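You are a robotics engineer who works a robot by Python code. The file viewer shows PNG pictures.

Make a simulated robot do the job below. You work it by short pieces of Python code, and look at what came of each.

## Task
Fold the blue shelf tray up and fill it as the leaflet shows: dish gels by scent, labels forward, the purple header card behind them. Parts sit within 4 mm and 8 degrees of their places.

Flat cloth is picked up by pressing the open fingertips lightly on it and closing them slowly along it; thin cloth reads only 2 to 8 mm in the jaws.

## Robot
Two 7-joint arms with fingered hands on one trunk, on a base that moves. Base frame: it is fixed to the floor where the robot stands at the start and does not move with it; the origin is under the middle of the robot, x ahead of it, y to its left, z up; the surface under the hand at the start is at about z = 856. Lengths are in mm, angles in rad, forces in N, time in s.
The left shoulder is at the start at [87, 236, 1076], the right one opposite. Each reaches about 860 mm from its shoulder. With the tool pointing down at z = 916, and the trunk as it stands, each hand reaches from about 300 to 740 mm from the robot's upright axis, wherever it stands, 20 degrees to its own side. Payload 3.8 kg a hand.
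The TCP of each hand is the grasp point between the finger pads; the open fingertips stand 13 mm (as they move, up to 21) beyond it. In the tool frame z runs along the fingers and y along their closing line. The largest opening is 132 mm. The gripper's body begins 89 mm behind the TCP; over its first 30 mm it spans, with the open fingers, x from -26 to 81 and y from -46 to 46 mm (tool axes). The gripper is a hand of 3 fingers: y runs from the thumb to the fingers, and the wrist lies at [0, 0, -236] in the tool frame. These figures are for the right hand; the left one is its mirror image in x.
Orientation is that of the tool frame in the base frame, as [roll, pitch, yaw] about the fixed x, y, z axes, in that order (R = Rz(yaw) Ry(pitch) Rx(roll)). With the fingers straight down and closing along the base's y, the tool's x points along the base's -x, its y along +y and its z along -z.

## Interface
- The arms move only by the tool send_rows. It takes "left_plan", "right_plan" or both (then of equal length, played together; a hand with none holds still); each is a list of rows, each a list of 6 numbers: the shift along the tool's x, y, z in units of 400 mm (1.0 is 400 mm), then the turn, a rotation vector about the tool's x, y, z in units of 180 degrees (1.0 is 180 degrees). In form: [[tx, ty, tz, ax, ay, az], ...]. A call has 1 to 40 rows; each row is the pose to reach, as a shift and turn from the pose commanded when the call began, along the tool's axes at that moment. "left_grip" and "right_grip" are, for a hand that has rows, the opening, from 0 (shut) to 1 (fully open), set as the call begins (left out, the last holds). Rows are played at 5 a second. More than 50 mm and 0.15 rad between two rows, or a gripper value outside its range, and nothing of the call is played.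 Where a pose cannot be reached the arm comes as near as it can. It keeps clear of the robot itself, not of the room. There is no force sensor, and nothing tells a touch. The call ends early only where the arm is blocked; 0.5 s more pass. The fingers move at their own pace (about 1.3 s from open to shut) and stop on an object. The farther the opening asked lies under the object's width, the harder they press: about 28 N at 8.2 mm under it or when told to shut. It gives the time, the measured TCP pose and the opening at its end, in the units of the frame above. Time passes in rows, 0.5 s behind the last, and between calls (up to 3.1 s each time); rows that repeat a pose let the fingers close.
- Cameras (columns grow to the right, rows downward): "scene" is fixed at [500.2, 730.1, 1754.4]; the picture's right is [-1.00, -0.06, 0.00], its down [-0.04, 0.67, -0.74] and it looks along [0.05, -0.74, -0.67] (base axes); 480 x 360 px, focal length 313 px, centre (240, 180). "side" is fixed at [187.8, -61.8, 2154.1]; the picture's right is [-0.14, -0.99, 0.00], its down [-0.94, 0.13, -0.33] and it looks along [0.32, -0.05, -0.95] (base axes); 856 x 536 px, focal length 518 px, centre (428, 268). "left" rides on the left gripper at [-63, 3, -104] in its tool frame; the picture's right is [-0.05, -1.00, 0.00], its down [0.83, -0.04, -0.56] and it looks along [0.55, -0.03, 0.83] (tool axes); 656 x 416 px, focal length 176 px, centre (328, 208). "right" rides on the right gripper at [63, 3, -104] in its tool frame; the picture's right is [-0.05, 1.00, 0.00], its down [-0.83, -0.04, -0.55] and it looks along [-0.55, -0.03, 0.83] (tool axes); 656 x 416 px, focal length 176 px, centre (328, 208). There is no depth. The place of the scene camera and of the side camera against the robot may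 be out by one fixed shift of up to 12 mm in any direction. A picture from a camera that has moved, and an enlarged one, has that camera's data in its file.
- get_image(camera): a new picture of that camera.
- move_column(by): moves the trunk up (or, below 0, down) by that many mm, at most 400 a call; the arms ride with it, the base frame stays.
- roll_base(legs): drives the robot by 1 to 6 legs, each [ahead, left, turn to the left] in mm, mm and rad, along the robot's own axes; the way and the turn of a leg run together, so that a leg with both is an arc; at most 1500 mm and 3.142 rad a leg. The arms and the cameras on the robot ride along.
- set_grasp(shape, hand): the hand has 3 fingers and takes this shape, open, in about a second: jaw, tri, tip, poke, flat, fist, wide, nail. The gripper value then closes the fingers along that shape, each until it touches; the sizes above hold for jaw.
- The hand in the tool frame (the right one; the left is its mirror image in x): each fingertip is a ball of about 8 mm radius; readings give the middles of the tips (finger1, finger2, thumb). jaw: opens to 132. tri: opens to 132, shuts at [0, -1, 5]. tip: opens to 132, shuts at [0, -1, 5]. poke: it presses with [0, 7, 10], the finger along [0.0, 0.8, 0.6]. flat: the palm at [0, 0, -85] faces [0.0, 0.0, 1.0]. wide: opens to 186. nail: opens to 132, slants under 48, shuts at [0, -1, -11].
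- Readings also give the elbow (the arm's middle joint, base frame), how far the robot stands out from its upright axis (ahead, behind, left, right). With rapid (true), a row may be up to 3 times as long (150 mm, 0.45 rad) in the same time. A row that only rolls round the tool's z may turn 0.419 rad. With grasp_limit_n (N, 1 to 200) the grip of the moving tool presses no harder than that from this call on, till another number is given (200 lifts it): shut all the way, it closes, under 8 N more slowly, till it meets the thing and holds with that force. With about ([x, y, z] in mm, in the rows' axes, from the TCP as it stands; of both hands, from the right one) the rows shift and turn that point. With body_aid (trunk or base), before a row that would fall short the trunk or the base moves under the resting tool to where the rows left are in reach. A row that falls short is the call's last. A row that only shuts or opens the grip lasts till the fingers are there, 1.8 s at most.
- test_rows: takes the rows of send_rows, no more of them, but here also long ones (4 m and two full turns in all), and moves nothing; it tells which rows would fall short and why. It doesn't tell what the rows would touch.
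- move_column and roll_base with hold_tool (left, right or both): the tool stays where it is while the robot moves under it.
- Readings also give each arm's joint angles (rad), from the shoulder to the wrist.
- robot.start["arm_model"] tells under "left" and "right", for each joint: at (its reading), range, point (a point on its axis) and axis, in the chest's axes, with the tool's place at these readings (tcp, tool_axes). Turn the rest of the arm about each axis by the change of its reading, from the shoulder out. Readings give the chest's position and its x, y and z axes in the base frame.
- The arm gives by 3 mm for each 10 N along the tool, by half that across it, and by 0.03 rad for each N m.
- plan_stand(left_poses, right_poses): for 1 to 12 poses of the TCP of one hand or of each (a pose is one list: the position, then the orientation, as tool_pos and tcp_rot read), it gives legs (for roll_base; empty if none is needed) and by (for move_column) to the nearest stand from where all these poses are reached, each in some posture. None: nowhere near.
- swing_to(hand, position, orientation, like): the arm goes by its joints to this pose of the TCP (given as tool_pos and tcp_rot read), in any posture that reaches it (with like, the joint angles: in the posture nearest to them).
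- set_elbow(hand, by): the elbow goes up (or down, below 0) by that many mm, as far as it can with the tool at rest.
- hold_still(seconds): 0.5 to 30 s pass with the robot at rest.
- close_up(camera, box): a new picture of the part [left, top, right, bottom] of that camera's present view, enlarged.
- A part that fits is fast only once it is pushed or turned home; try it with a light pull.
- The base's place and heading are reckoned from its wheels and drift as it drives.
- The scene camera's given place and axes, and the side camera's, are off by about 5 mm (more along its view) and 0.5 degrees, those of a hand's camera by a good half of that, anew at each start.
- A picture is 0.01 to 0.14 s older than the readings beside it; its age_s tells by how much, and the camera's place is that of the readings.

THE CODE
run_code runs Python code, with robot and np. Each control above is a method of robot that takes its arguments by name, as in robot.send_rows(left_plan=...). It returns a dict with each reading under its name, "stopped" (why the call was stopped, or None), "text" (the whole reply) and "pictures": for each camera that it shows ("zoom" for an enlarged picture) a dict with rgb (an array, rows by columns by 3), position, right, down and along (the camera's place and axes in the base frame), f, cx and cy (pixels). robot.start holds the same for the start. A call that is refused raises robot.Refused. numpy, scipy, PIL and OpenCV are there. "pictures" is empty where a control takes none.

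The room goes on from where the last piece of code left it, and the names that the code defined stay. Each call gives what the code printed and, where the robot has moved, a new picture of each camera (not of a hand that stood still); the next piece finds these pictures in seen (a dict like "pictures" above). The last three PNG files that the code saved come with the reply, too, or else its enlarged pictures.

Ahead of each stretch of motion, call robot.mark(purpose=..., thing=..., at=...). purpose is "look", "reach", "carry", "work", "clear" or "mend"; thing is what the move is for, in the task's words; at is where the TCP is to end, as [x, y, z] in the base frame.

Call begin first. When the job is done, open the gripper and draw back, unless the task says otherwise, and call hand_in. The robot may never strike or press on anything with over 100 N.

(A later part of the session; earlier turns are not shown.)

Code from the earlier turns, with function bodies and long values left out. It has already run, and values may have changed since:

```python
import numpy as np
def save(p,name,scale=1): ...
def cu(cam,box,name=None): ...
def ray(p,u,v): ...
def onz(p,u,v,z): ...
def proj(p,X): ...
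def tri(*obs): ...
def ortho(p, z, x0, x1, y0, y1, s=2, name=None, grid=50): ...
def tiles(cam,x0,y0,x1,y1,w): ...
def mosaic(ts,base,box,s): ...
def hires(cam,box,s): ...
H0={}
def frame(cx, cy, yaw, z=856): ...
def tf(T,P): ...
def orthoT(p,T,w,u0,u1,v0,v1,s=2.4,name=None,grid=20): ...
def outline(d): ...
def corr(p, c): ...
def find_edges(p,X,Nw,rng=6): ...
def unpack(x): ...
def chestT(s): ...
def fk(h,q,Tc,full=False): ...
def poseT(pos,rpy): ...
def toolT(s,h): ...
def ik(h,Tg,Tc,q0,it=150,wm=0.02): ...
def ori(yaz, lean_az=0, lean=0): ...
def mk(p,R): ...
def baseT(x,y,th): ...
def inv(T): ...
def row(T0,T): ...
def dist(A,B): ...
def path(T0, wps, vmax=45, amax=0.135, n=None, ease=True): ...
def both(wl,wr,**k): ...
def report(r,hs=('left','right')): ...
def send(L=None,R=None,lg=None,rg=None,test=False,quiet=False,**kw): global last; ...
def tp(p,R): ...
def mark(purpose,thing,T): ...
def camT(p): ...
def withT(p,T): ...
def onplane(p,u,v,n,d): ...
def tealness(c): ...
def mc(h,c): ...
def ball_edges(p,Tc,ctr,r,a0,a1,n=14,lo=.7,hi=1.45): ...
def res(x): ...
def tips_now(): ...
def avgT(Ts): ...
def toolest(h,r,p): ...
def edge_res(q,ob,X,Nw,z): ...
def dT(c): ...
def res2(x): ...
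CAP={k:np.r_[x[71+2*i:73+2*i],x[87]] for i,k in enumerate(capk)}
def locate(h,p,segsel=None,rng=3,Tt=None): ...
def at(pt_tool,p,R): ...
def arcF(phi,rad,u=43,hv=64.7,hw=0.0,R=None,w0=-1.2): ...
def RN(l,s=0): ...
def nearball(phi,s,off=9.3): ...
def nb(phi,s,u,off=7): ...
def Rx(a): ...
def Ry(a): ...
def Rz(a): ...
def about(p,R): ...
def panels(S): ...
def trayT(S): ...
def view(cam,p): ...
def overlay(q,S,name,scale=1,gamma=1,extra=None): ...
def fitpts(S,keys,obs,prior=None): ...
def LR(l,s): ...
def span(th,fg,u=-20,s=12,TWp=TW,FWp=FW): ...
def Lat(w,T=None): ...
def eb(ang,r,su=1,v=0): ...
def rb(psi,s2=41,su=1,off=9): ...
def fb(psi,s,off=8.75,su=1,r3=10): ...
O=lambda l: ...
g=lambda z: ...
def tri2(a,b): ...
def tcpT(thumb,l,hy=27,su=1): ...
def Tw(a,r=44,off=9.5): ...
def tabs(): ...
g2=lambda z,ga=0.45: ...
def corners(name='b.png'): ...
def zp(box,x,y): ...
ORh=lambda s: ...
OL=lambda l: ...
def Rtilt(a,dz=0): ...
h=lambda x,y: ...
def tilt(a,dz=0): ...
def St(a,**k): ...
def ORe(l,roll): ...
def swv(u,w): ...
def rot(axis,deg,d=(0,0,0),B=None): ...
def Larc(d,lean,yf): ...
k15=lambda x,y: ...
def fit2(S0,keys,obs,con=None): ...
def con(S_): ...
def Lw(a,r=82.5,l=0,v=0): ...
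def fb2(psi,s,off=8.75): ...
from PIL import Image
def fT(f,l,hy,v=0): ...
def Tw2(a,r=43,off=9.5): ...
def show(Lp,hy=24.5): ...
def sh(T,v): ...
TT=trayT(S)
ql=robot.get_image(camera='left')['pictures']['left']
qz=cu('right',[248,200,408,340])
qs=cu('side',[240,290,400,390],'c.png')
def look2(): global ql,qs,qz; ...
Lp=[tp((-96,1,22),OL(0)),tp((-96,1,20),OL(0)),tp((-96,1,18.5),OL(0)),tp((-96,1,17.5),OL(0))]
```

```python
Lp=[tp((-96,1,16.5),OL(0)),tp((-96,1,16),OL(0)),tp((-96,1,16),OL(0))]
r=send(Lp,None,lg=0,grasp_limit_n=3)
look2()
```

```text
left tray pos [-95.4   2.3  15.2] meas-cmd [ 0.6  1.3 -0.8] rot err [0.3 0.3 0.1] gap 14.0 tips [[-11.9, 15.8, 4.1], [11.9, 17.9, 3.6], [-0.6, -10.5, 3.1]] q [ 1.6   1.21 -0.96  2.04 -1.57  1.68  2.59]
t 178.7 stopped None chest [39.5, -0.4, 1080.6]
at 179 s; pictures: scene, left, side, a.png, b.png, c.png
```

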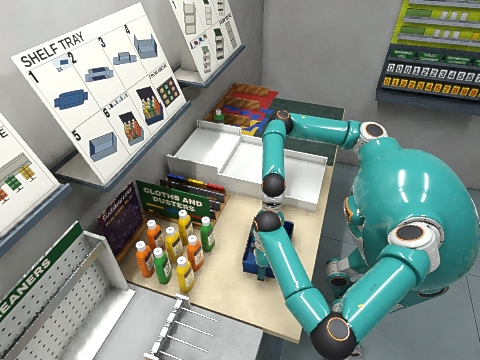

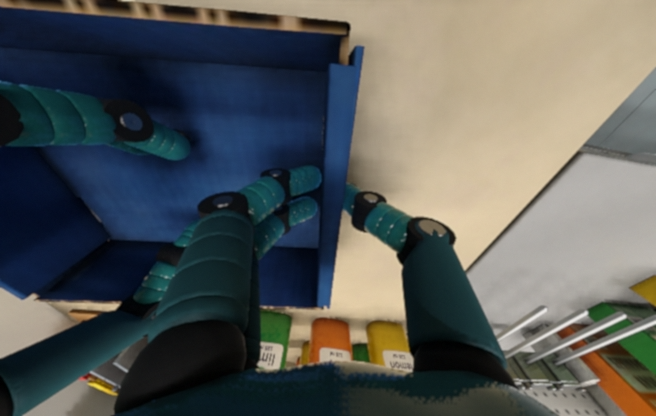

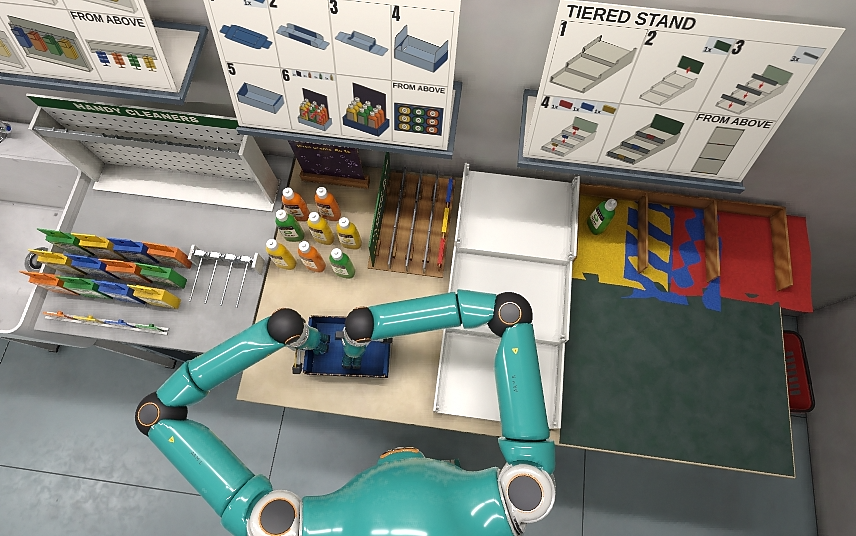

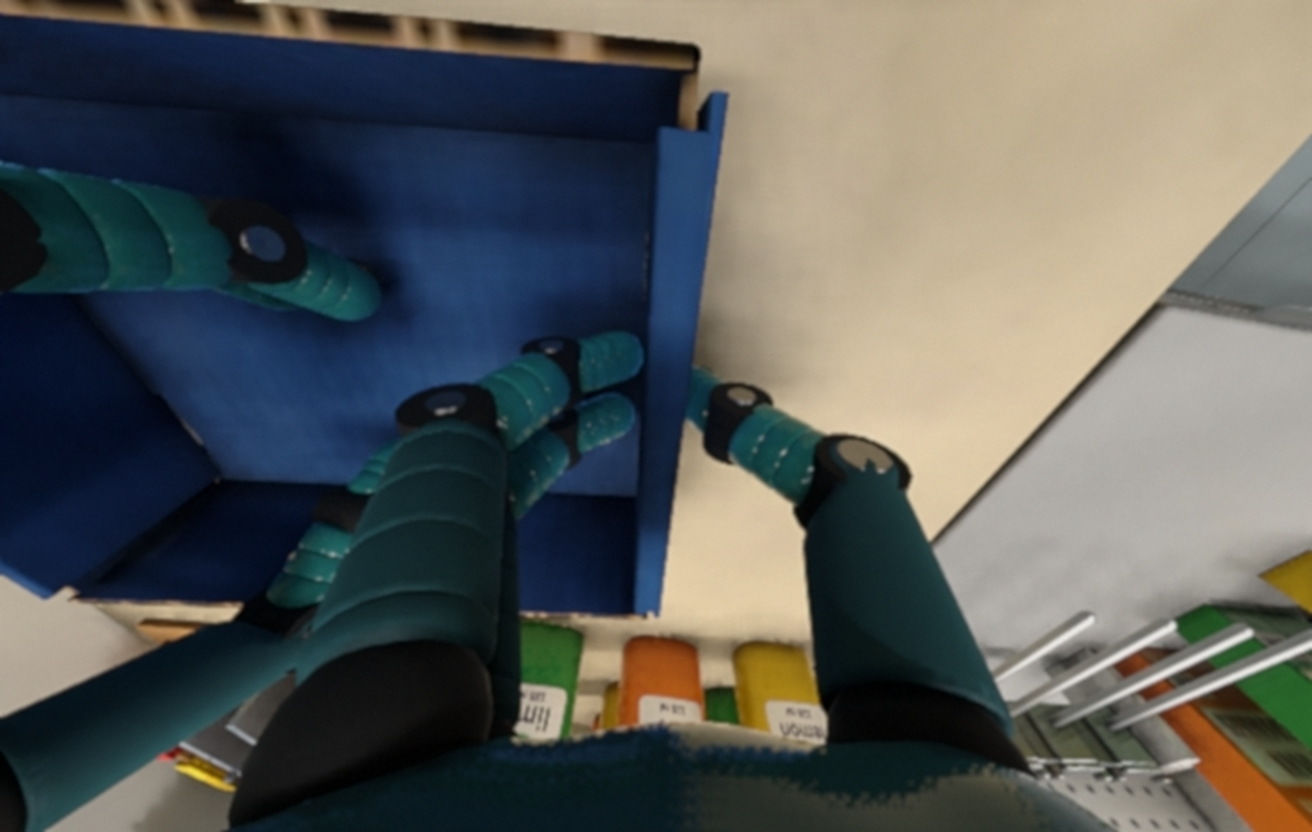

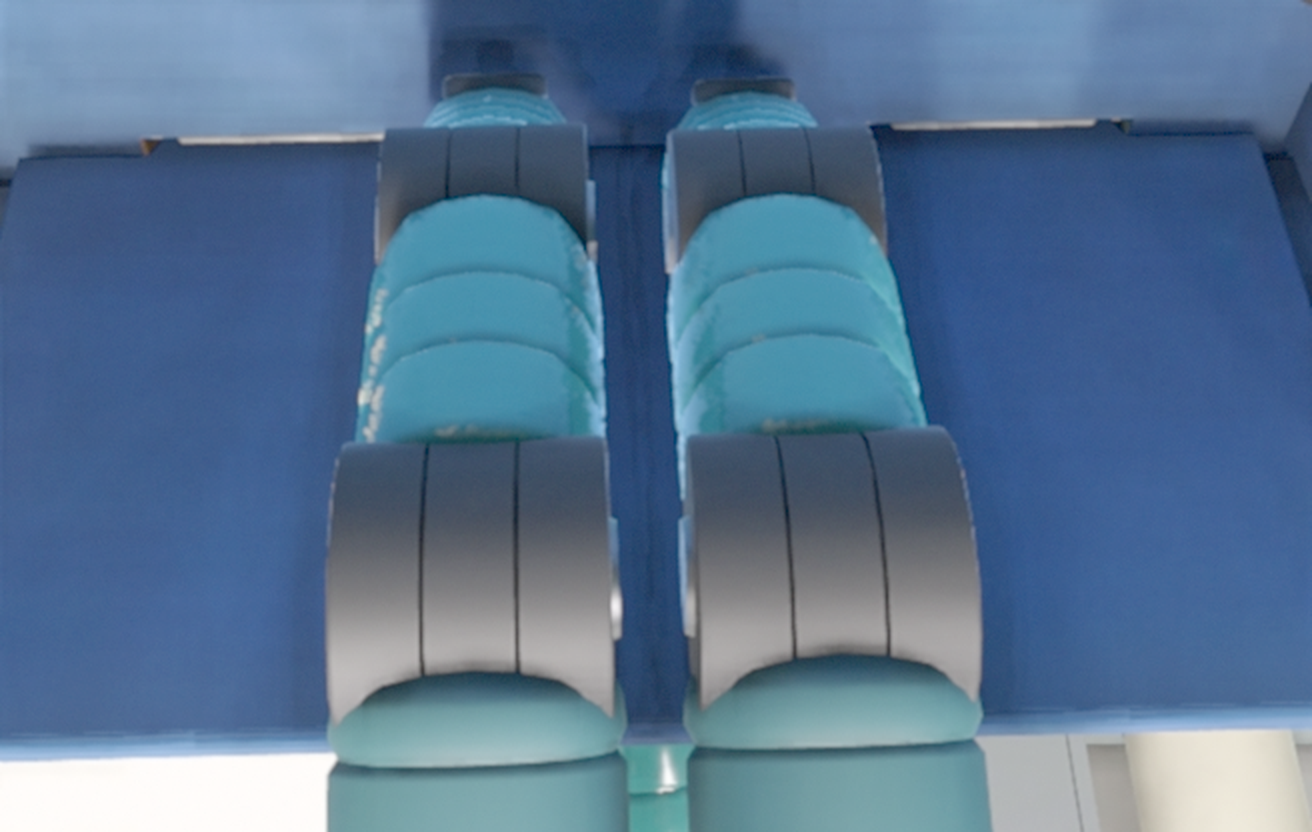

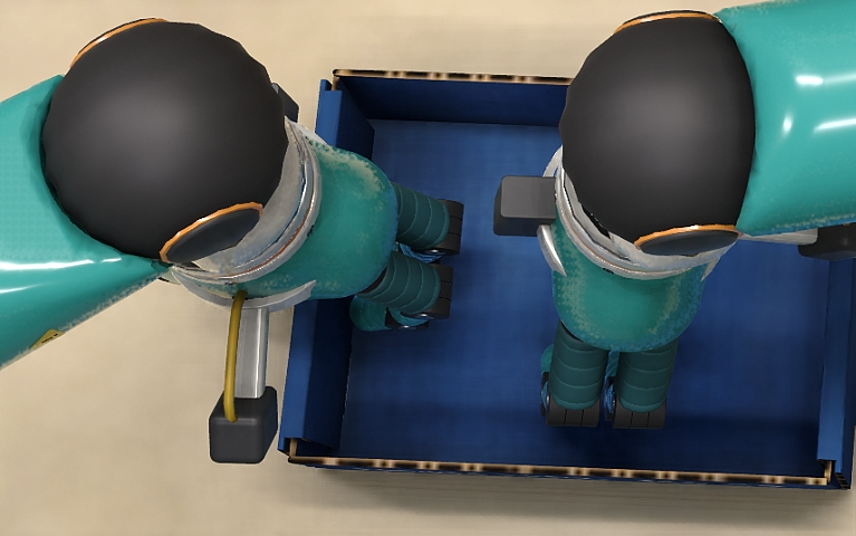

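```python
VL=view('left',ql)
for px in [(661,128),(700,128),(726,93),(640,612),(659,612)]:
    X=onz(VL,*h(*px),850.7+57); print(tf(inv(TT),X).round(1))
Lp=[tp((-94.5,1,17),OL(0)),tp((-94.5,1,32),OL(0)),tp((-94,1,58),OL(-1.5)),tp((-93.5,1,75),OL(-3)),tp((-93.5,1,80),OL(-3))]
mark('work','press the left rolled wall home',tp((-93.5,1,62),OL(-3)))
r=send(Lp,None,lg=28/186,grasp_limit_n=200)
look2()
```

```text
[-90.2 -61.2  57. ]
[-95.2 -61.5  57. ]
[-98.1 -65.1  57. ]
[-90.8  61.2  57. ]
[-97.   60.9  57. ]
left tray pos [-94.    2.3  77.8] meas-cmd [-0.5  1.3 -2.2] rot err [ 0.2  0.1 -0. ] gap 27.4 tips [[-11.5, 22.2, 4.8], [13.0, 22.1, 5.4], [0.5, -23.6, 4.4]] q [ 1.81  1.22 -1.01  2.02 -1.44  1.77  2.62]
t 180.6 stopped None chest [39.0, -0.2, 1080.8]
at 181 s; pictures: scene, left, side, a.png, b.png, c.png
```

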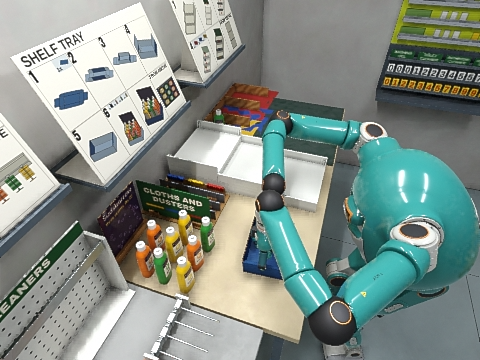

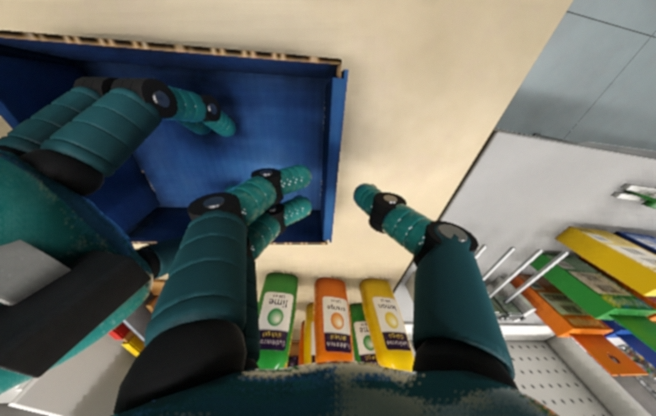

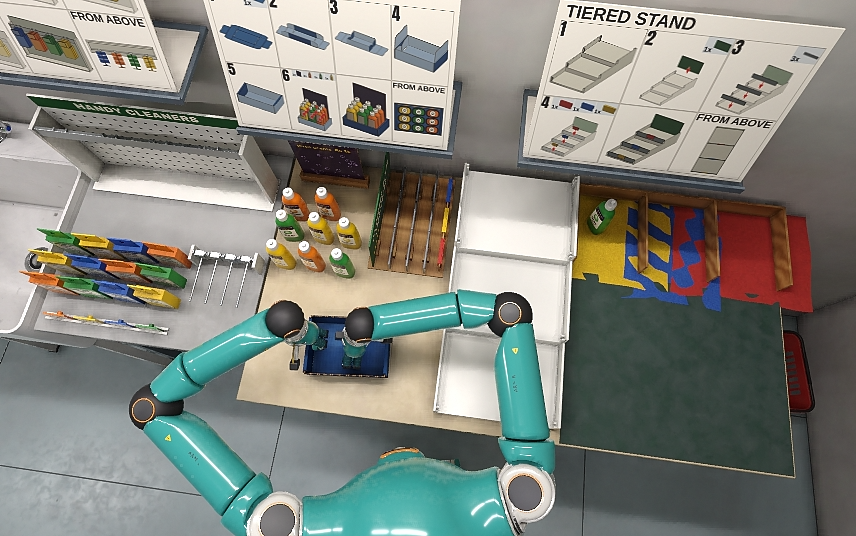

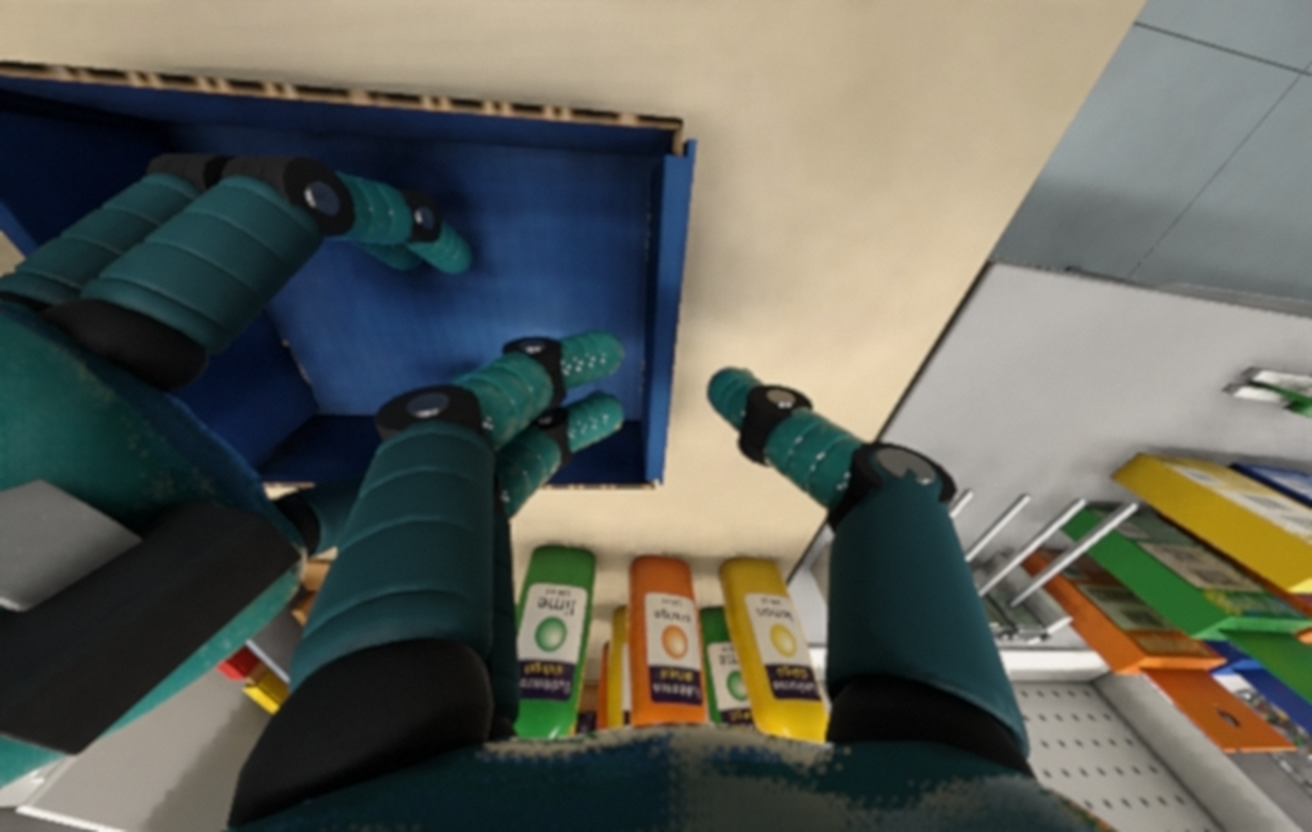

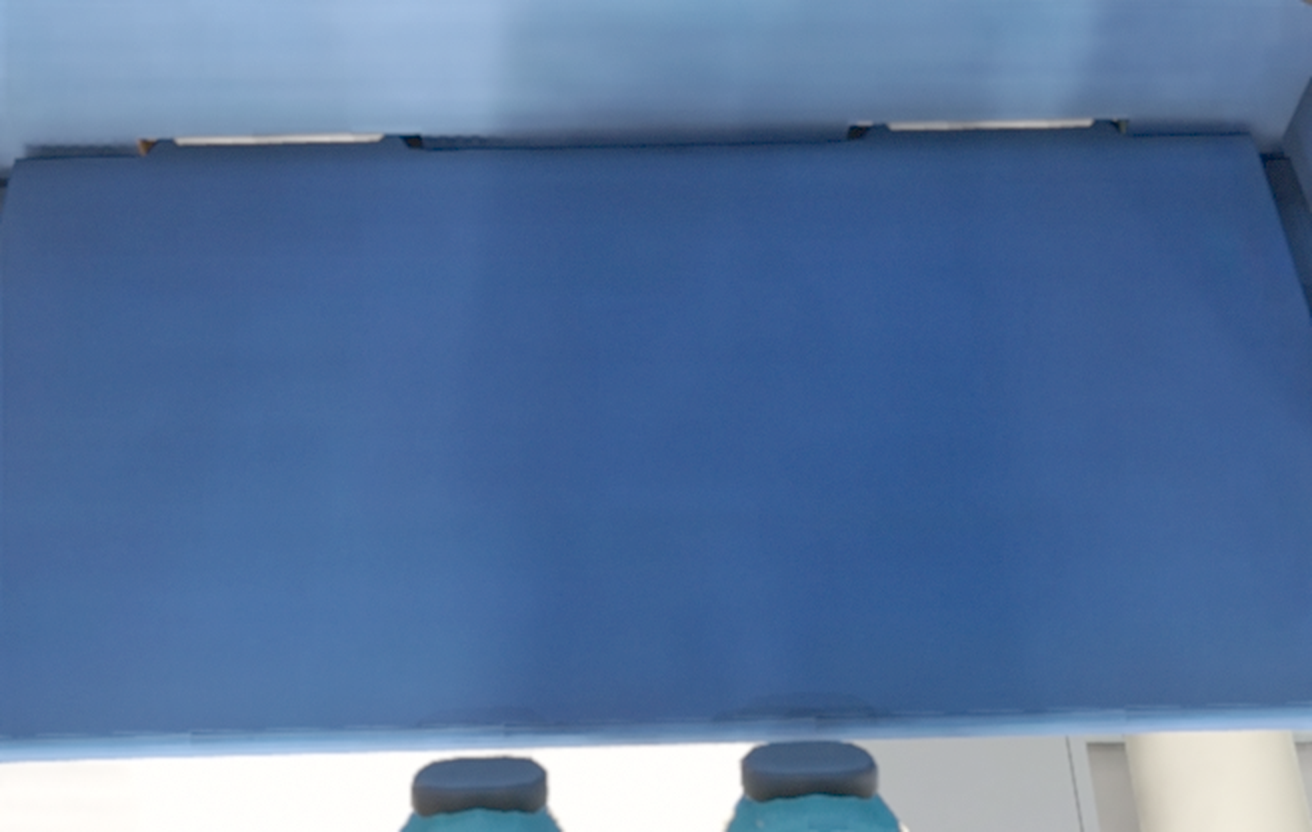

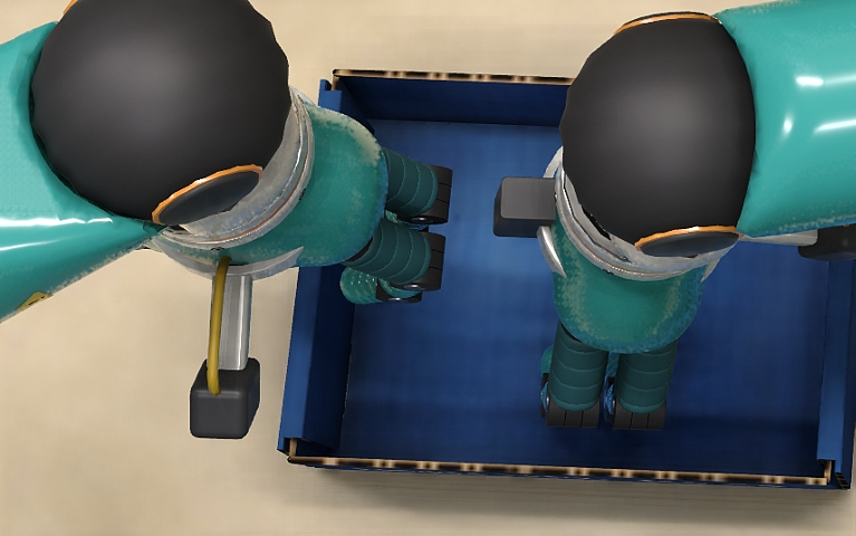

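```python
Lp=[tp((-92.5,1,w),OL(-3)) for w in (79,77,73,69,65,62,61)]
r=send(Lp,None,lg=0)
look2()
```

```text
left tray pos [-91.5   2.6  64.1] meas-cmd [1.  1.6 3.1] rot err [ 0.3  0.2 -0.1] gap 0.2 tips [[-11.9, 5.9, 5.4], [12.2, 5.8, 5.7], [0.0, -6.5, 2.8]] q [ 1.78  1.21 -1.02  2.03 -1.47  1.75  2.63]
t 182.3 stopped None chest [38.3, -0.5, 1081.0]
at 182 s; pictures: scene, left, side, a.png, b.png, c.png
```

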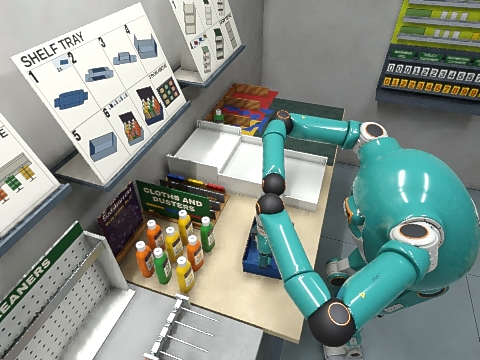

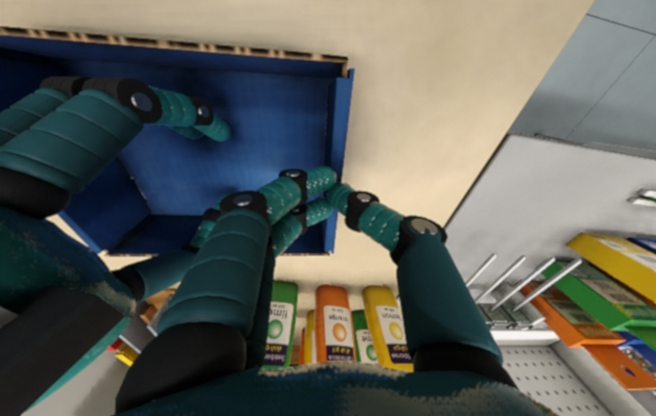

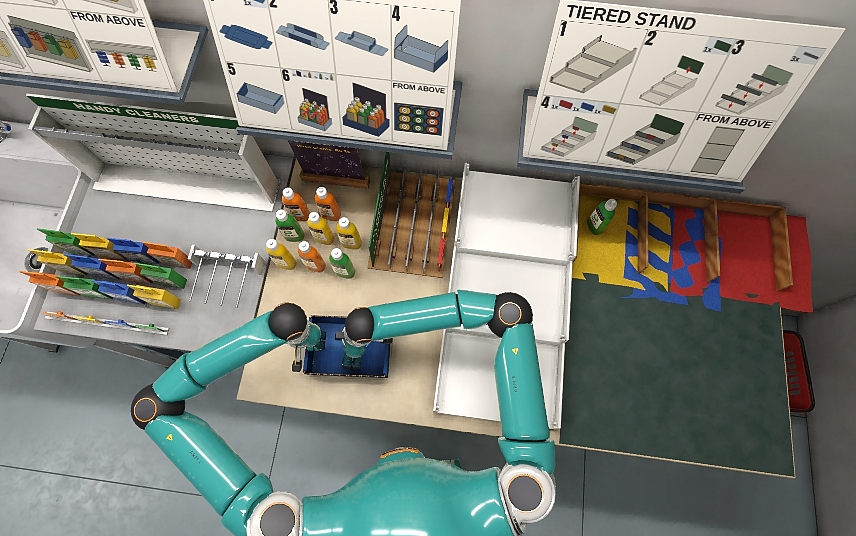

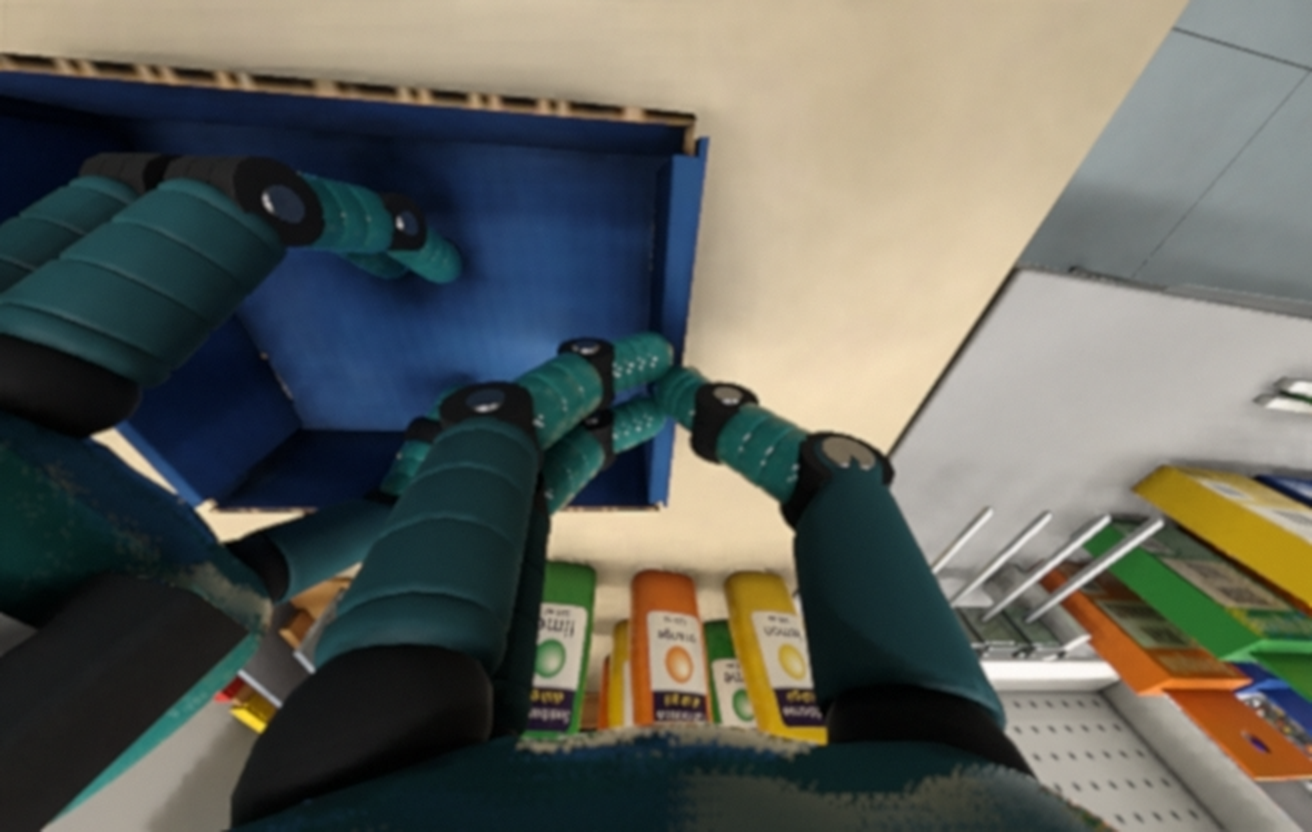

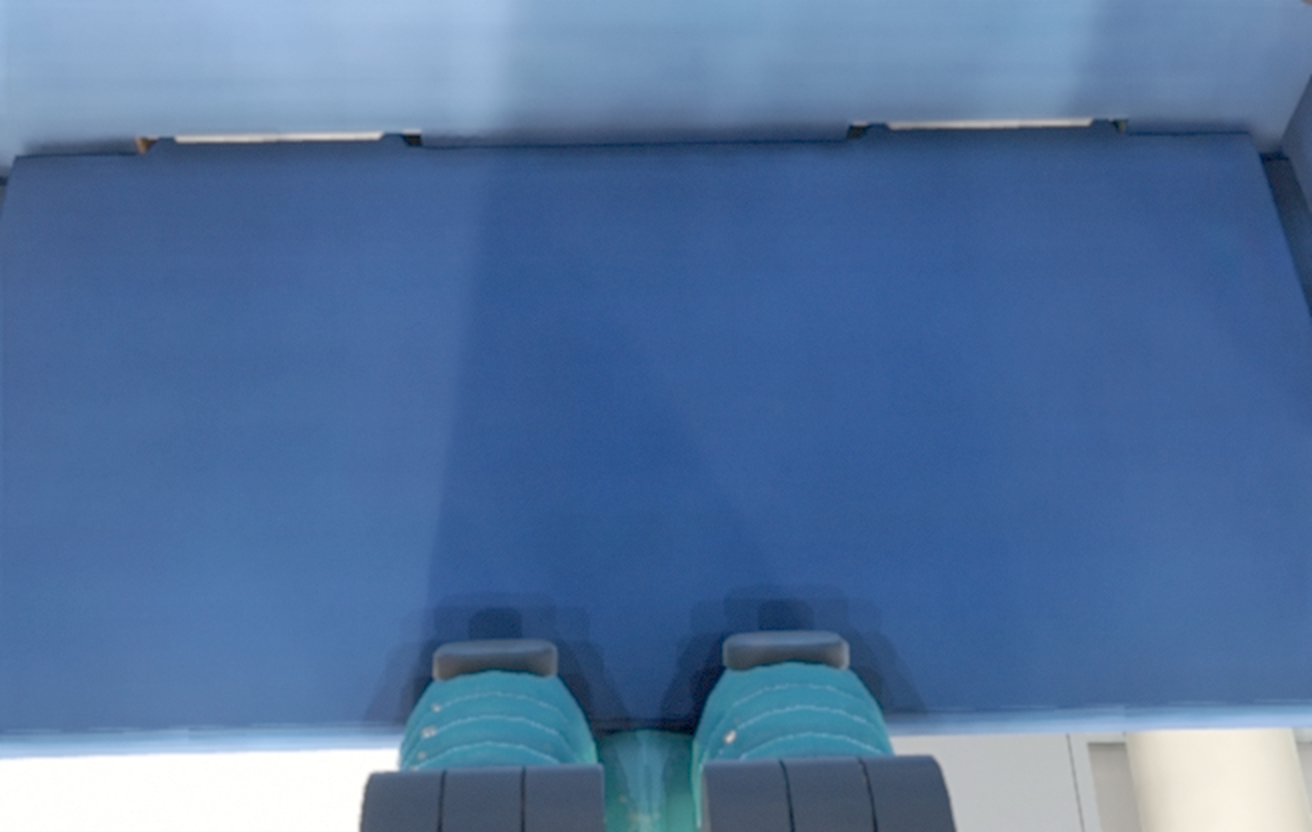

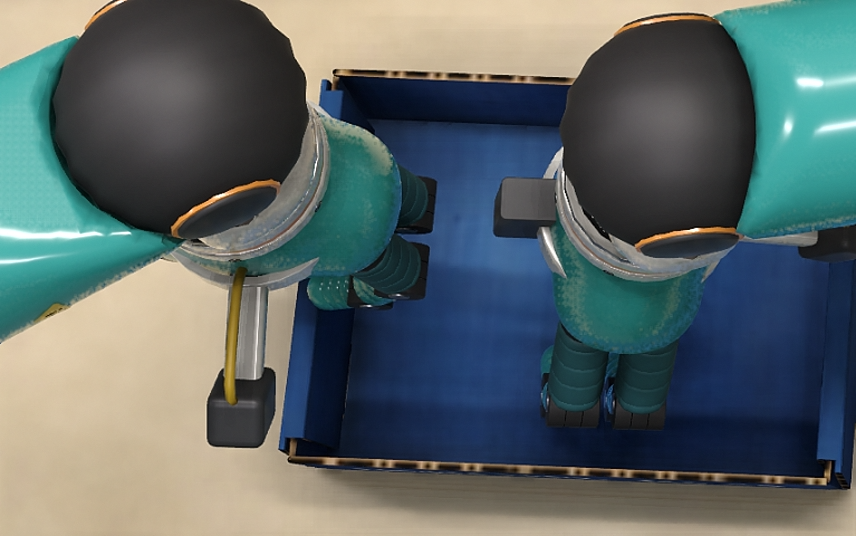

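```python
qa=cu('side',[282,66,402,141],'a.png')
qb=cu('side',[385,92,455,142],'b.png')
qc=cu('scene',[105,60,205,150],'c.png')
```

```text
at 182 s; pictures: a.png, b.png, c.png
```

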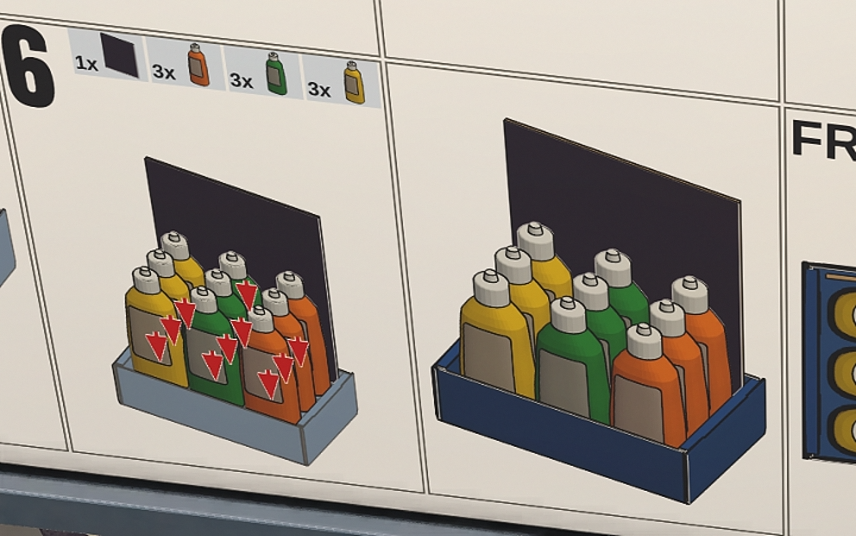

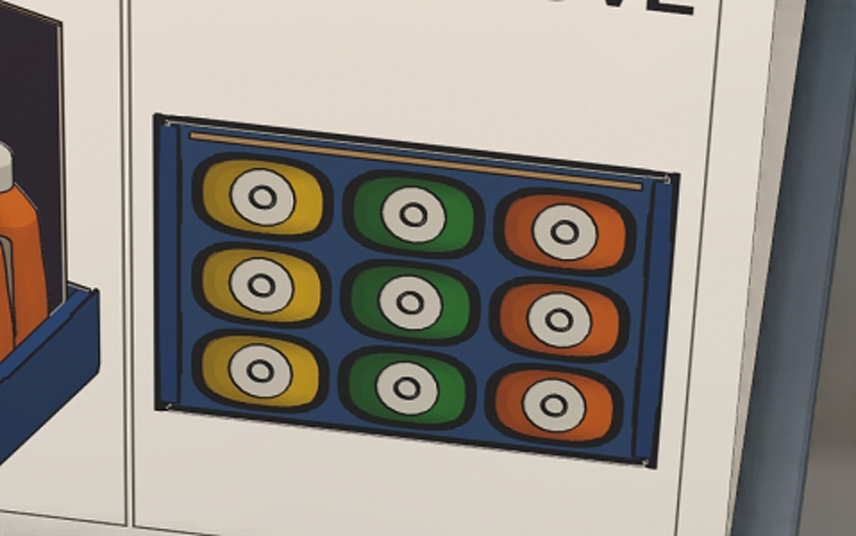

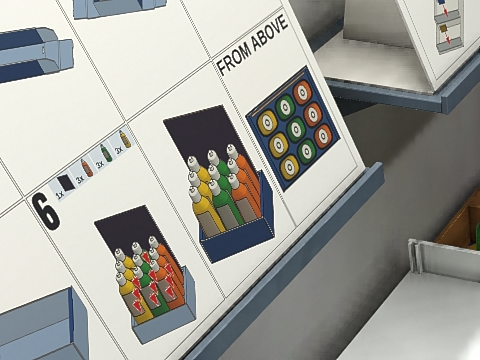

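```python
import cv2
qb=cu('side',[392,100,447,140])
im=np.asarray(qb['rgb']); print(im.shape)
Image.fromarray(im).resize((im.shape[1]*2,im.shape[0]*2),Image.LANCZOS).save('a.png')
```

```text
(536, 856, 3)
at 182 s; pictures: a.png
```

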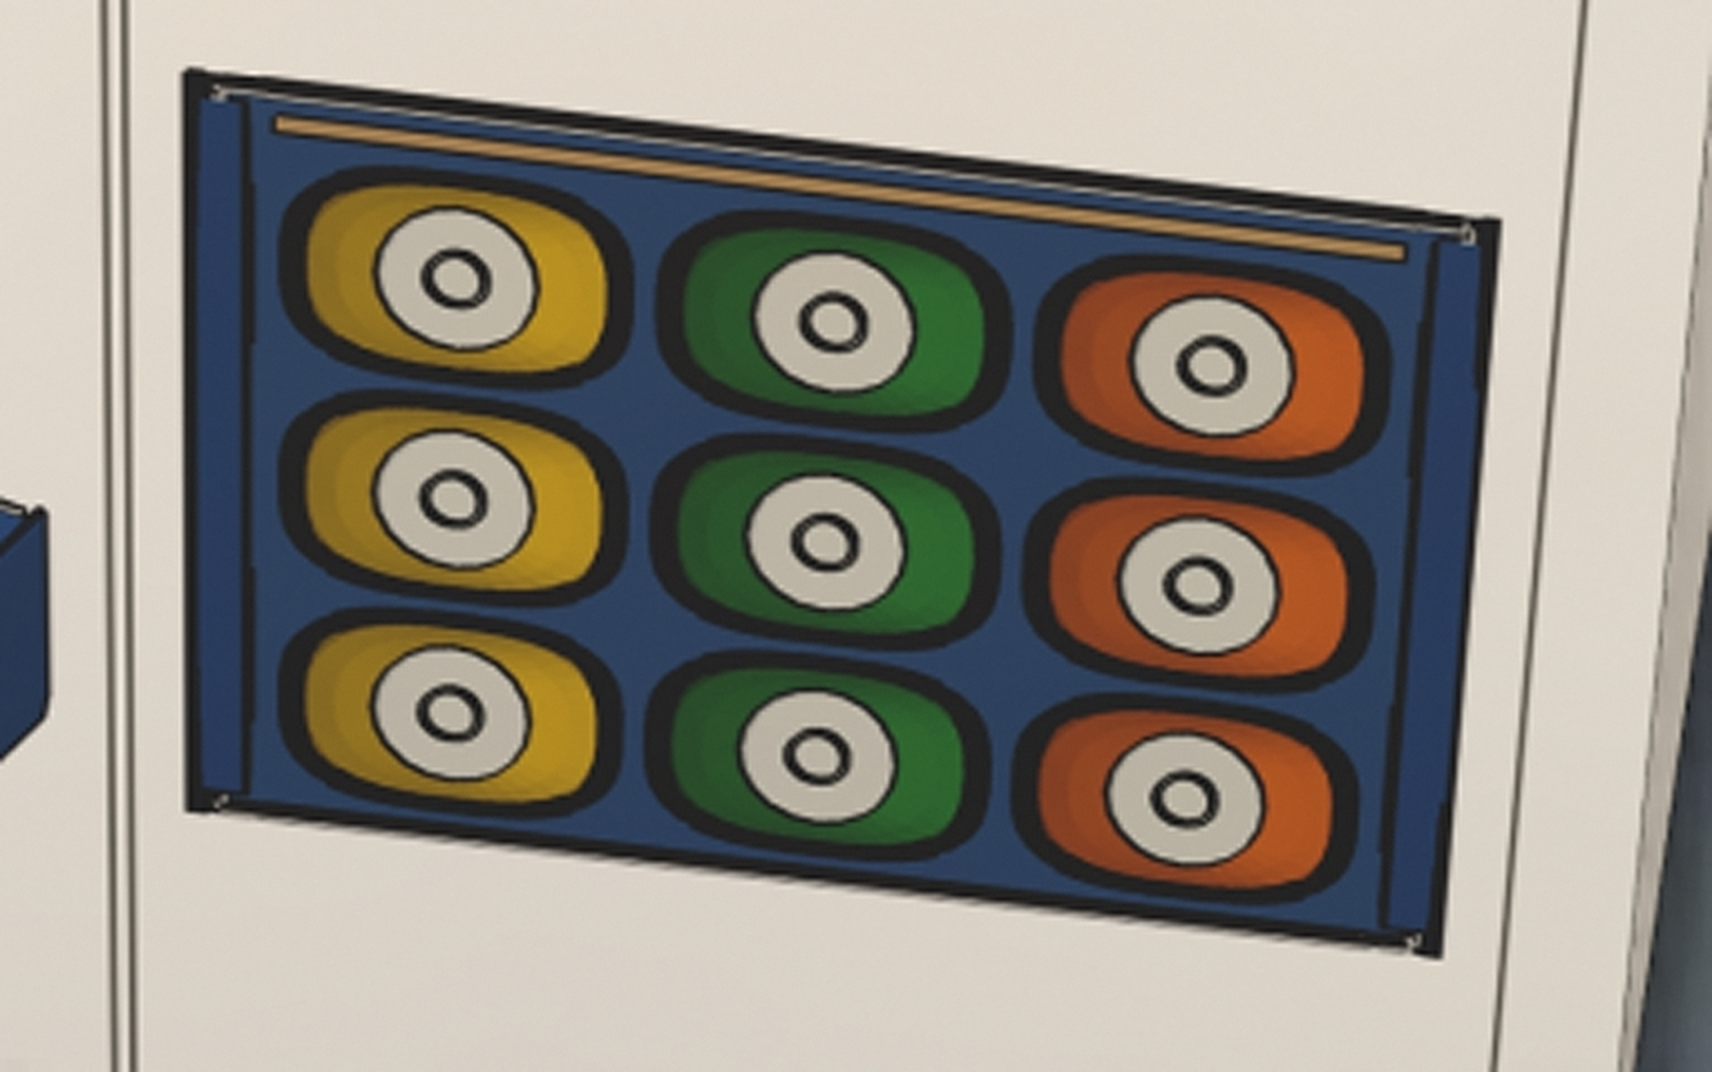

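```python
src=np.float32([(183,68),(1502,219),(1442,960),(186,811)])/2
a,b=99.3,67.6
sc_=7
dst=np.float32([(-a,b),(a,b),(a,-b),(-a,-b)])
Hm=cv2.getPerspectiveTransform(src,dst)
M=np.array([[sc_,0,110*sc_],[0,-sc_,75*sc_],[0,0,1]])@Hm
out=cv2.warpPerspective(im,M,(220*sc_,150*sc_),flags=cv2.INTER_CUBIC)
out=np.ascontiguousarray(out)
for u in range(-100,101,10): cv2.line(out,((u+110)*sc_,0),((u+110)*sc_,12),(255,0,0),1); cv2.putText(out,str(u),((u+110)*sc_-12,26),0,0.4,(255,0,0),1)
for v in range(-70,71,10): cv2.line(out,(0,(75-v)*sc_),(14,(75-v)*sc_),(255,0,0),1); cv2.putText(out,str(v),(18,(75-v)*sc_+4),0,0.4,(255,0,0),1)
Image.fromarray(out).save('a.png')
def hp(x,y): 
    p=Hm@np.array([x/2,y/2,1]); return (p[:2]/p[2]).round(1)
for p in [(456,278),(833,321),(1211,366),(453,498),(825,542),(1197,586),(451,713),(817,756),(1184,800),(274,124),(1405,253)]: print(hp(*p))
```

```text
[-57.6  36.3]
[-0.  36.4]
[57.4 36.1]
[-57.6  -3.3]
[ 0.  -3.4]
[57.4 -3.5]
[-57.4 -43.1]
[  0.  -43.1]
[ 57.5 -43.2]
[-85.5  59.7]
[85.3 59.8]
at 182 s; pictures: a.png
```

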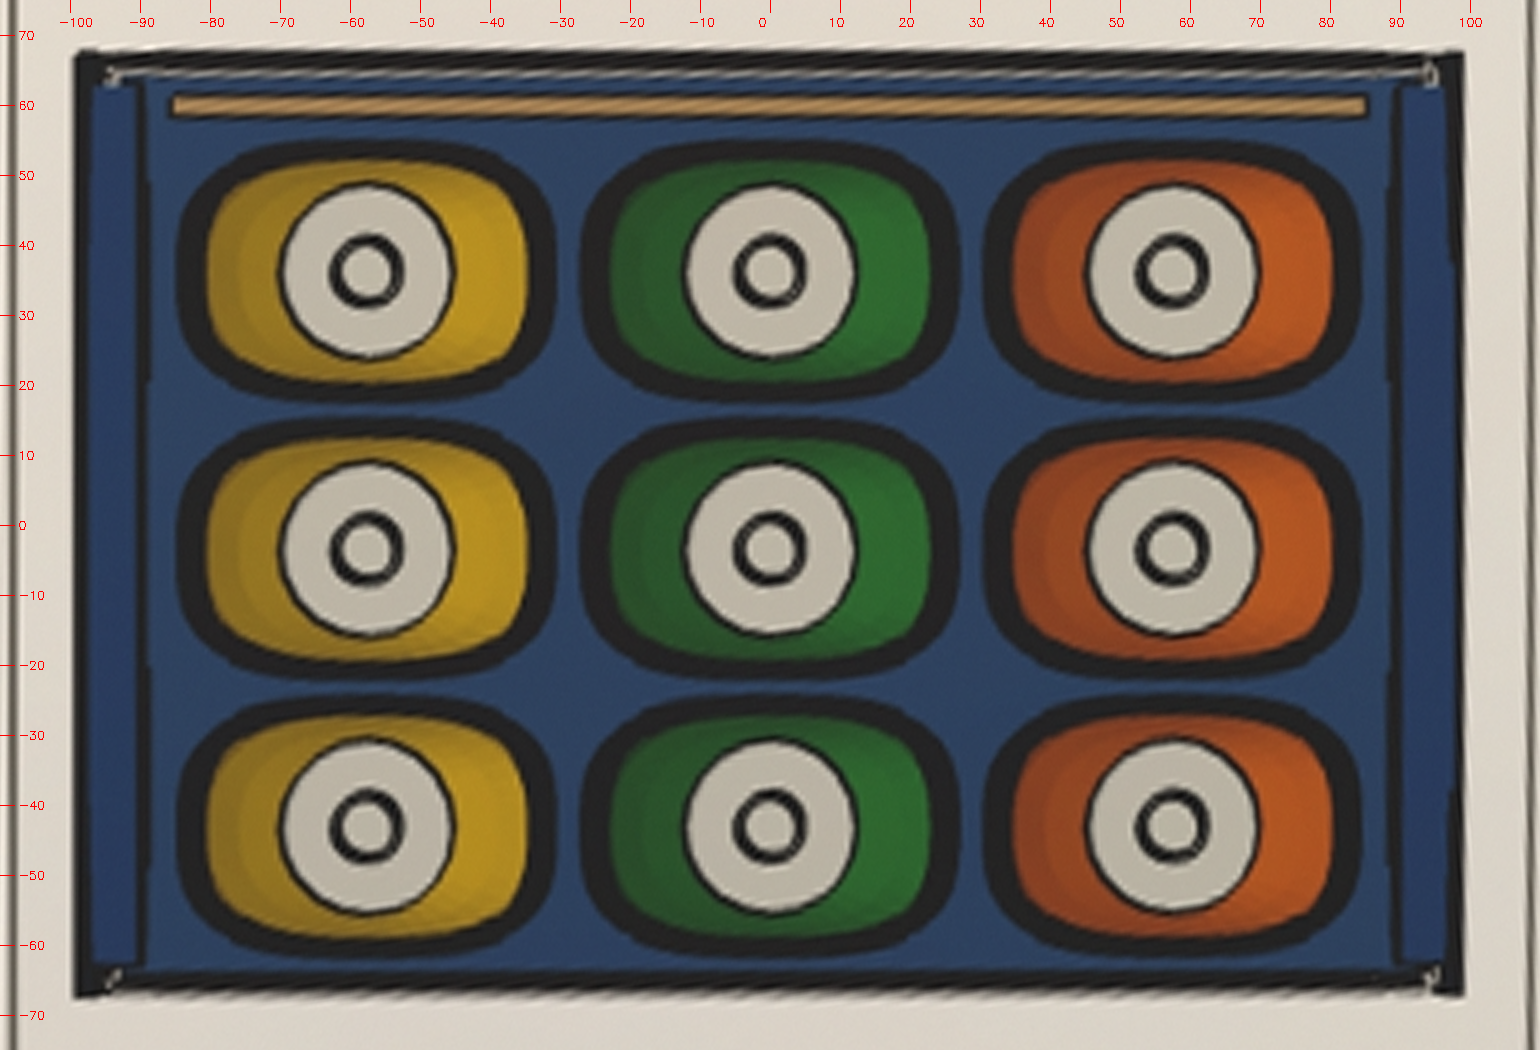

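```python
qc1=cu('scene',[270,190,430,350],'a.png')
qc2=cu('scene',[85,165,225,300],'b.png')
qs1=cu('side',[255,120,405,290],'c.png')
```

```text
at 182 s; pictures: a.png, b.png, c.png
```

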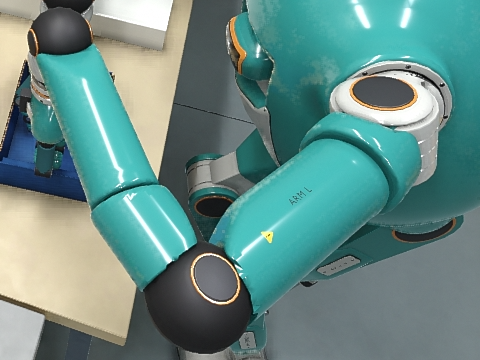

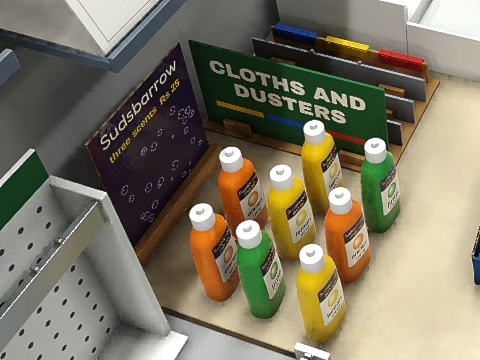

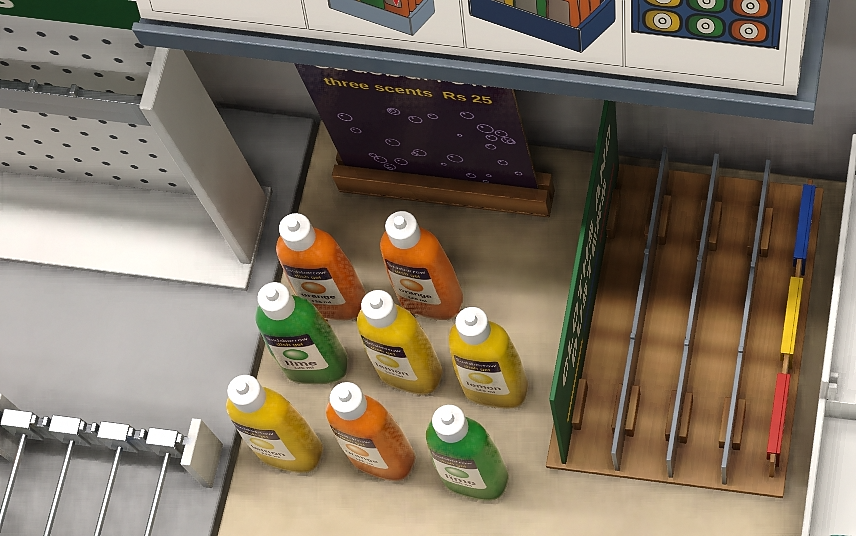

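```python
qg1=cu('side',[560,175,660,265],'a.png')
qg2=cu('scene',[190,90,270,150],'b.png')
qk=cu('side',[280,125,380,195],'c.png')
```

```text
at 182 s; pictures: a.png, b.png, c.png
```

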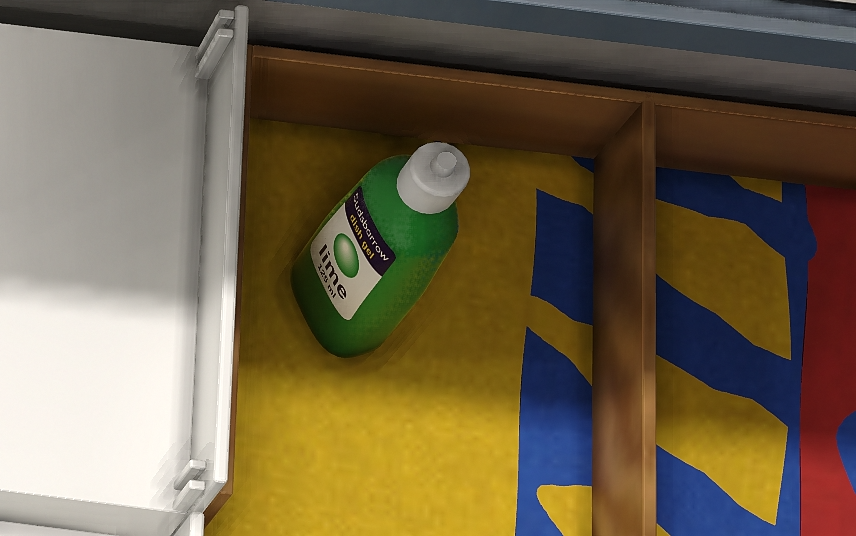

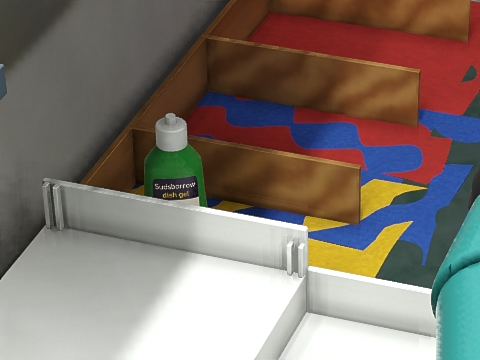

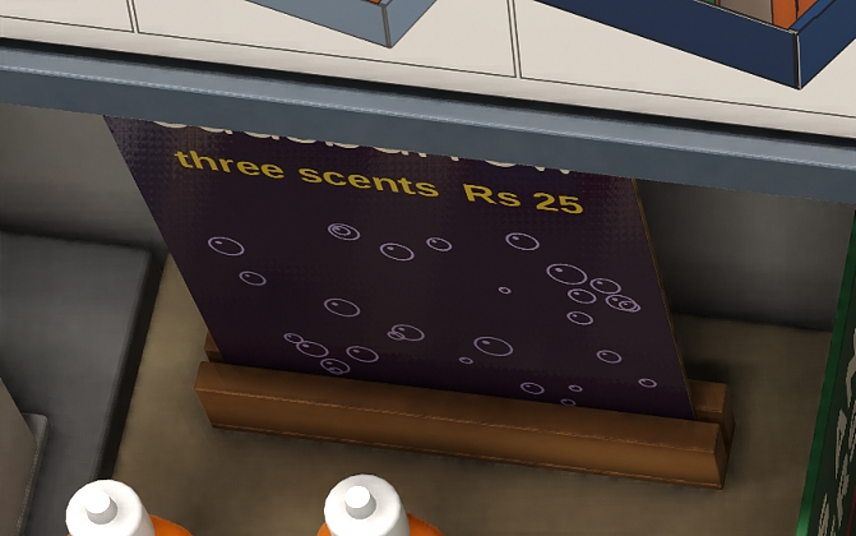

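```python
G3=tri((view('side',qg1),444,161),(view('scene',qg2),171,116))
print('G3',G3)
print(type(H0), H0.keys())
qB=hires('side',[258,180,365,285],6)
VB=view('side',qB)
print(np.asarray(qB['rgb']).shape)
for k,v in CAP.items(): print(k,v,proj(VB,np.array([v[0],v[1],998.7])).round(0))
Image.fromarray(np.asarray(qB['rgb']).astype('uint8')).resize((np.asarray(qB['rgb']).shape[1]*2,np.asarray(qB['rgb']).shape[0]*2),Image.LANCZOS).save('a.png')
```

```text
G3 (array([ 677.64, -590.18,  999.09]), [0.5589920762495136, 0.558992076249934])
<class 'dict'> dict_keys(['side', 'scene', 'left', 'right', 'sideB', 'sceneB', 'rightB'])
(630, 642, 3)
O1 [824.6  197.36 998.69] [173.  63.]
O2 [814.44 114.47 998.69] [376.  59.]
G1 [766.53 216.4  998.69] [134. 196.]
Y2 [748.37 137.71 998.69] [332. 212.]
Y3 [723.41  67.75 998.69] [510. 245.]
Y1 [692.15 242.83 998.69] [ 77. 374.]
O3 [674.26 166.99 998.69] [271. 390.]
G2 [644.72  91.6  998.69] [468. 434.]
at 182 s; pictures: a.png
```

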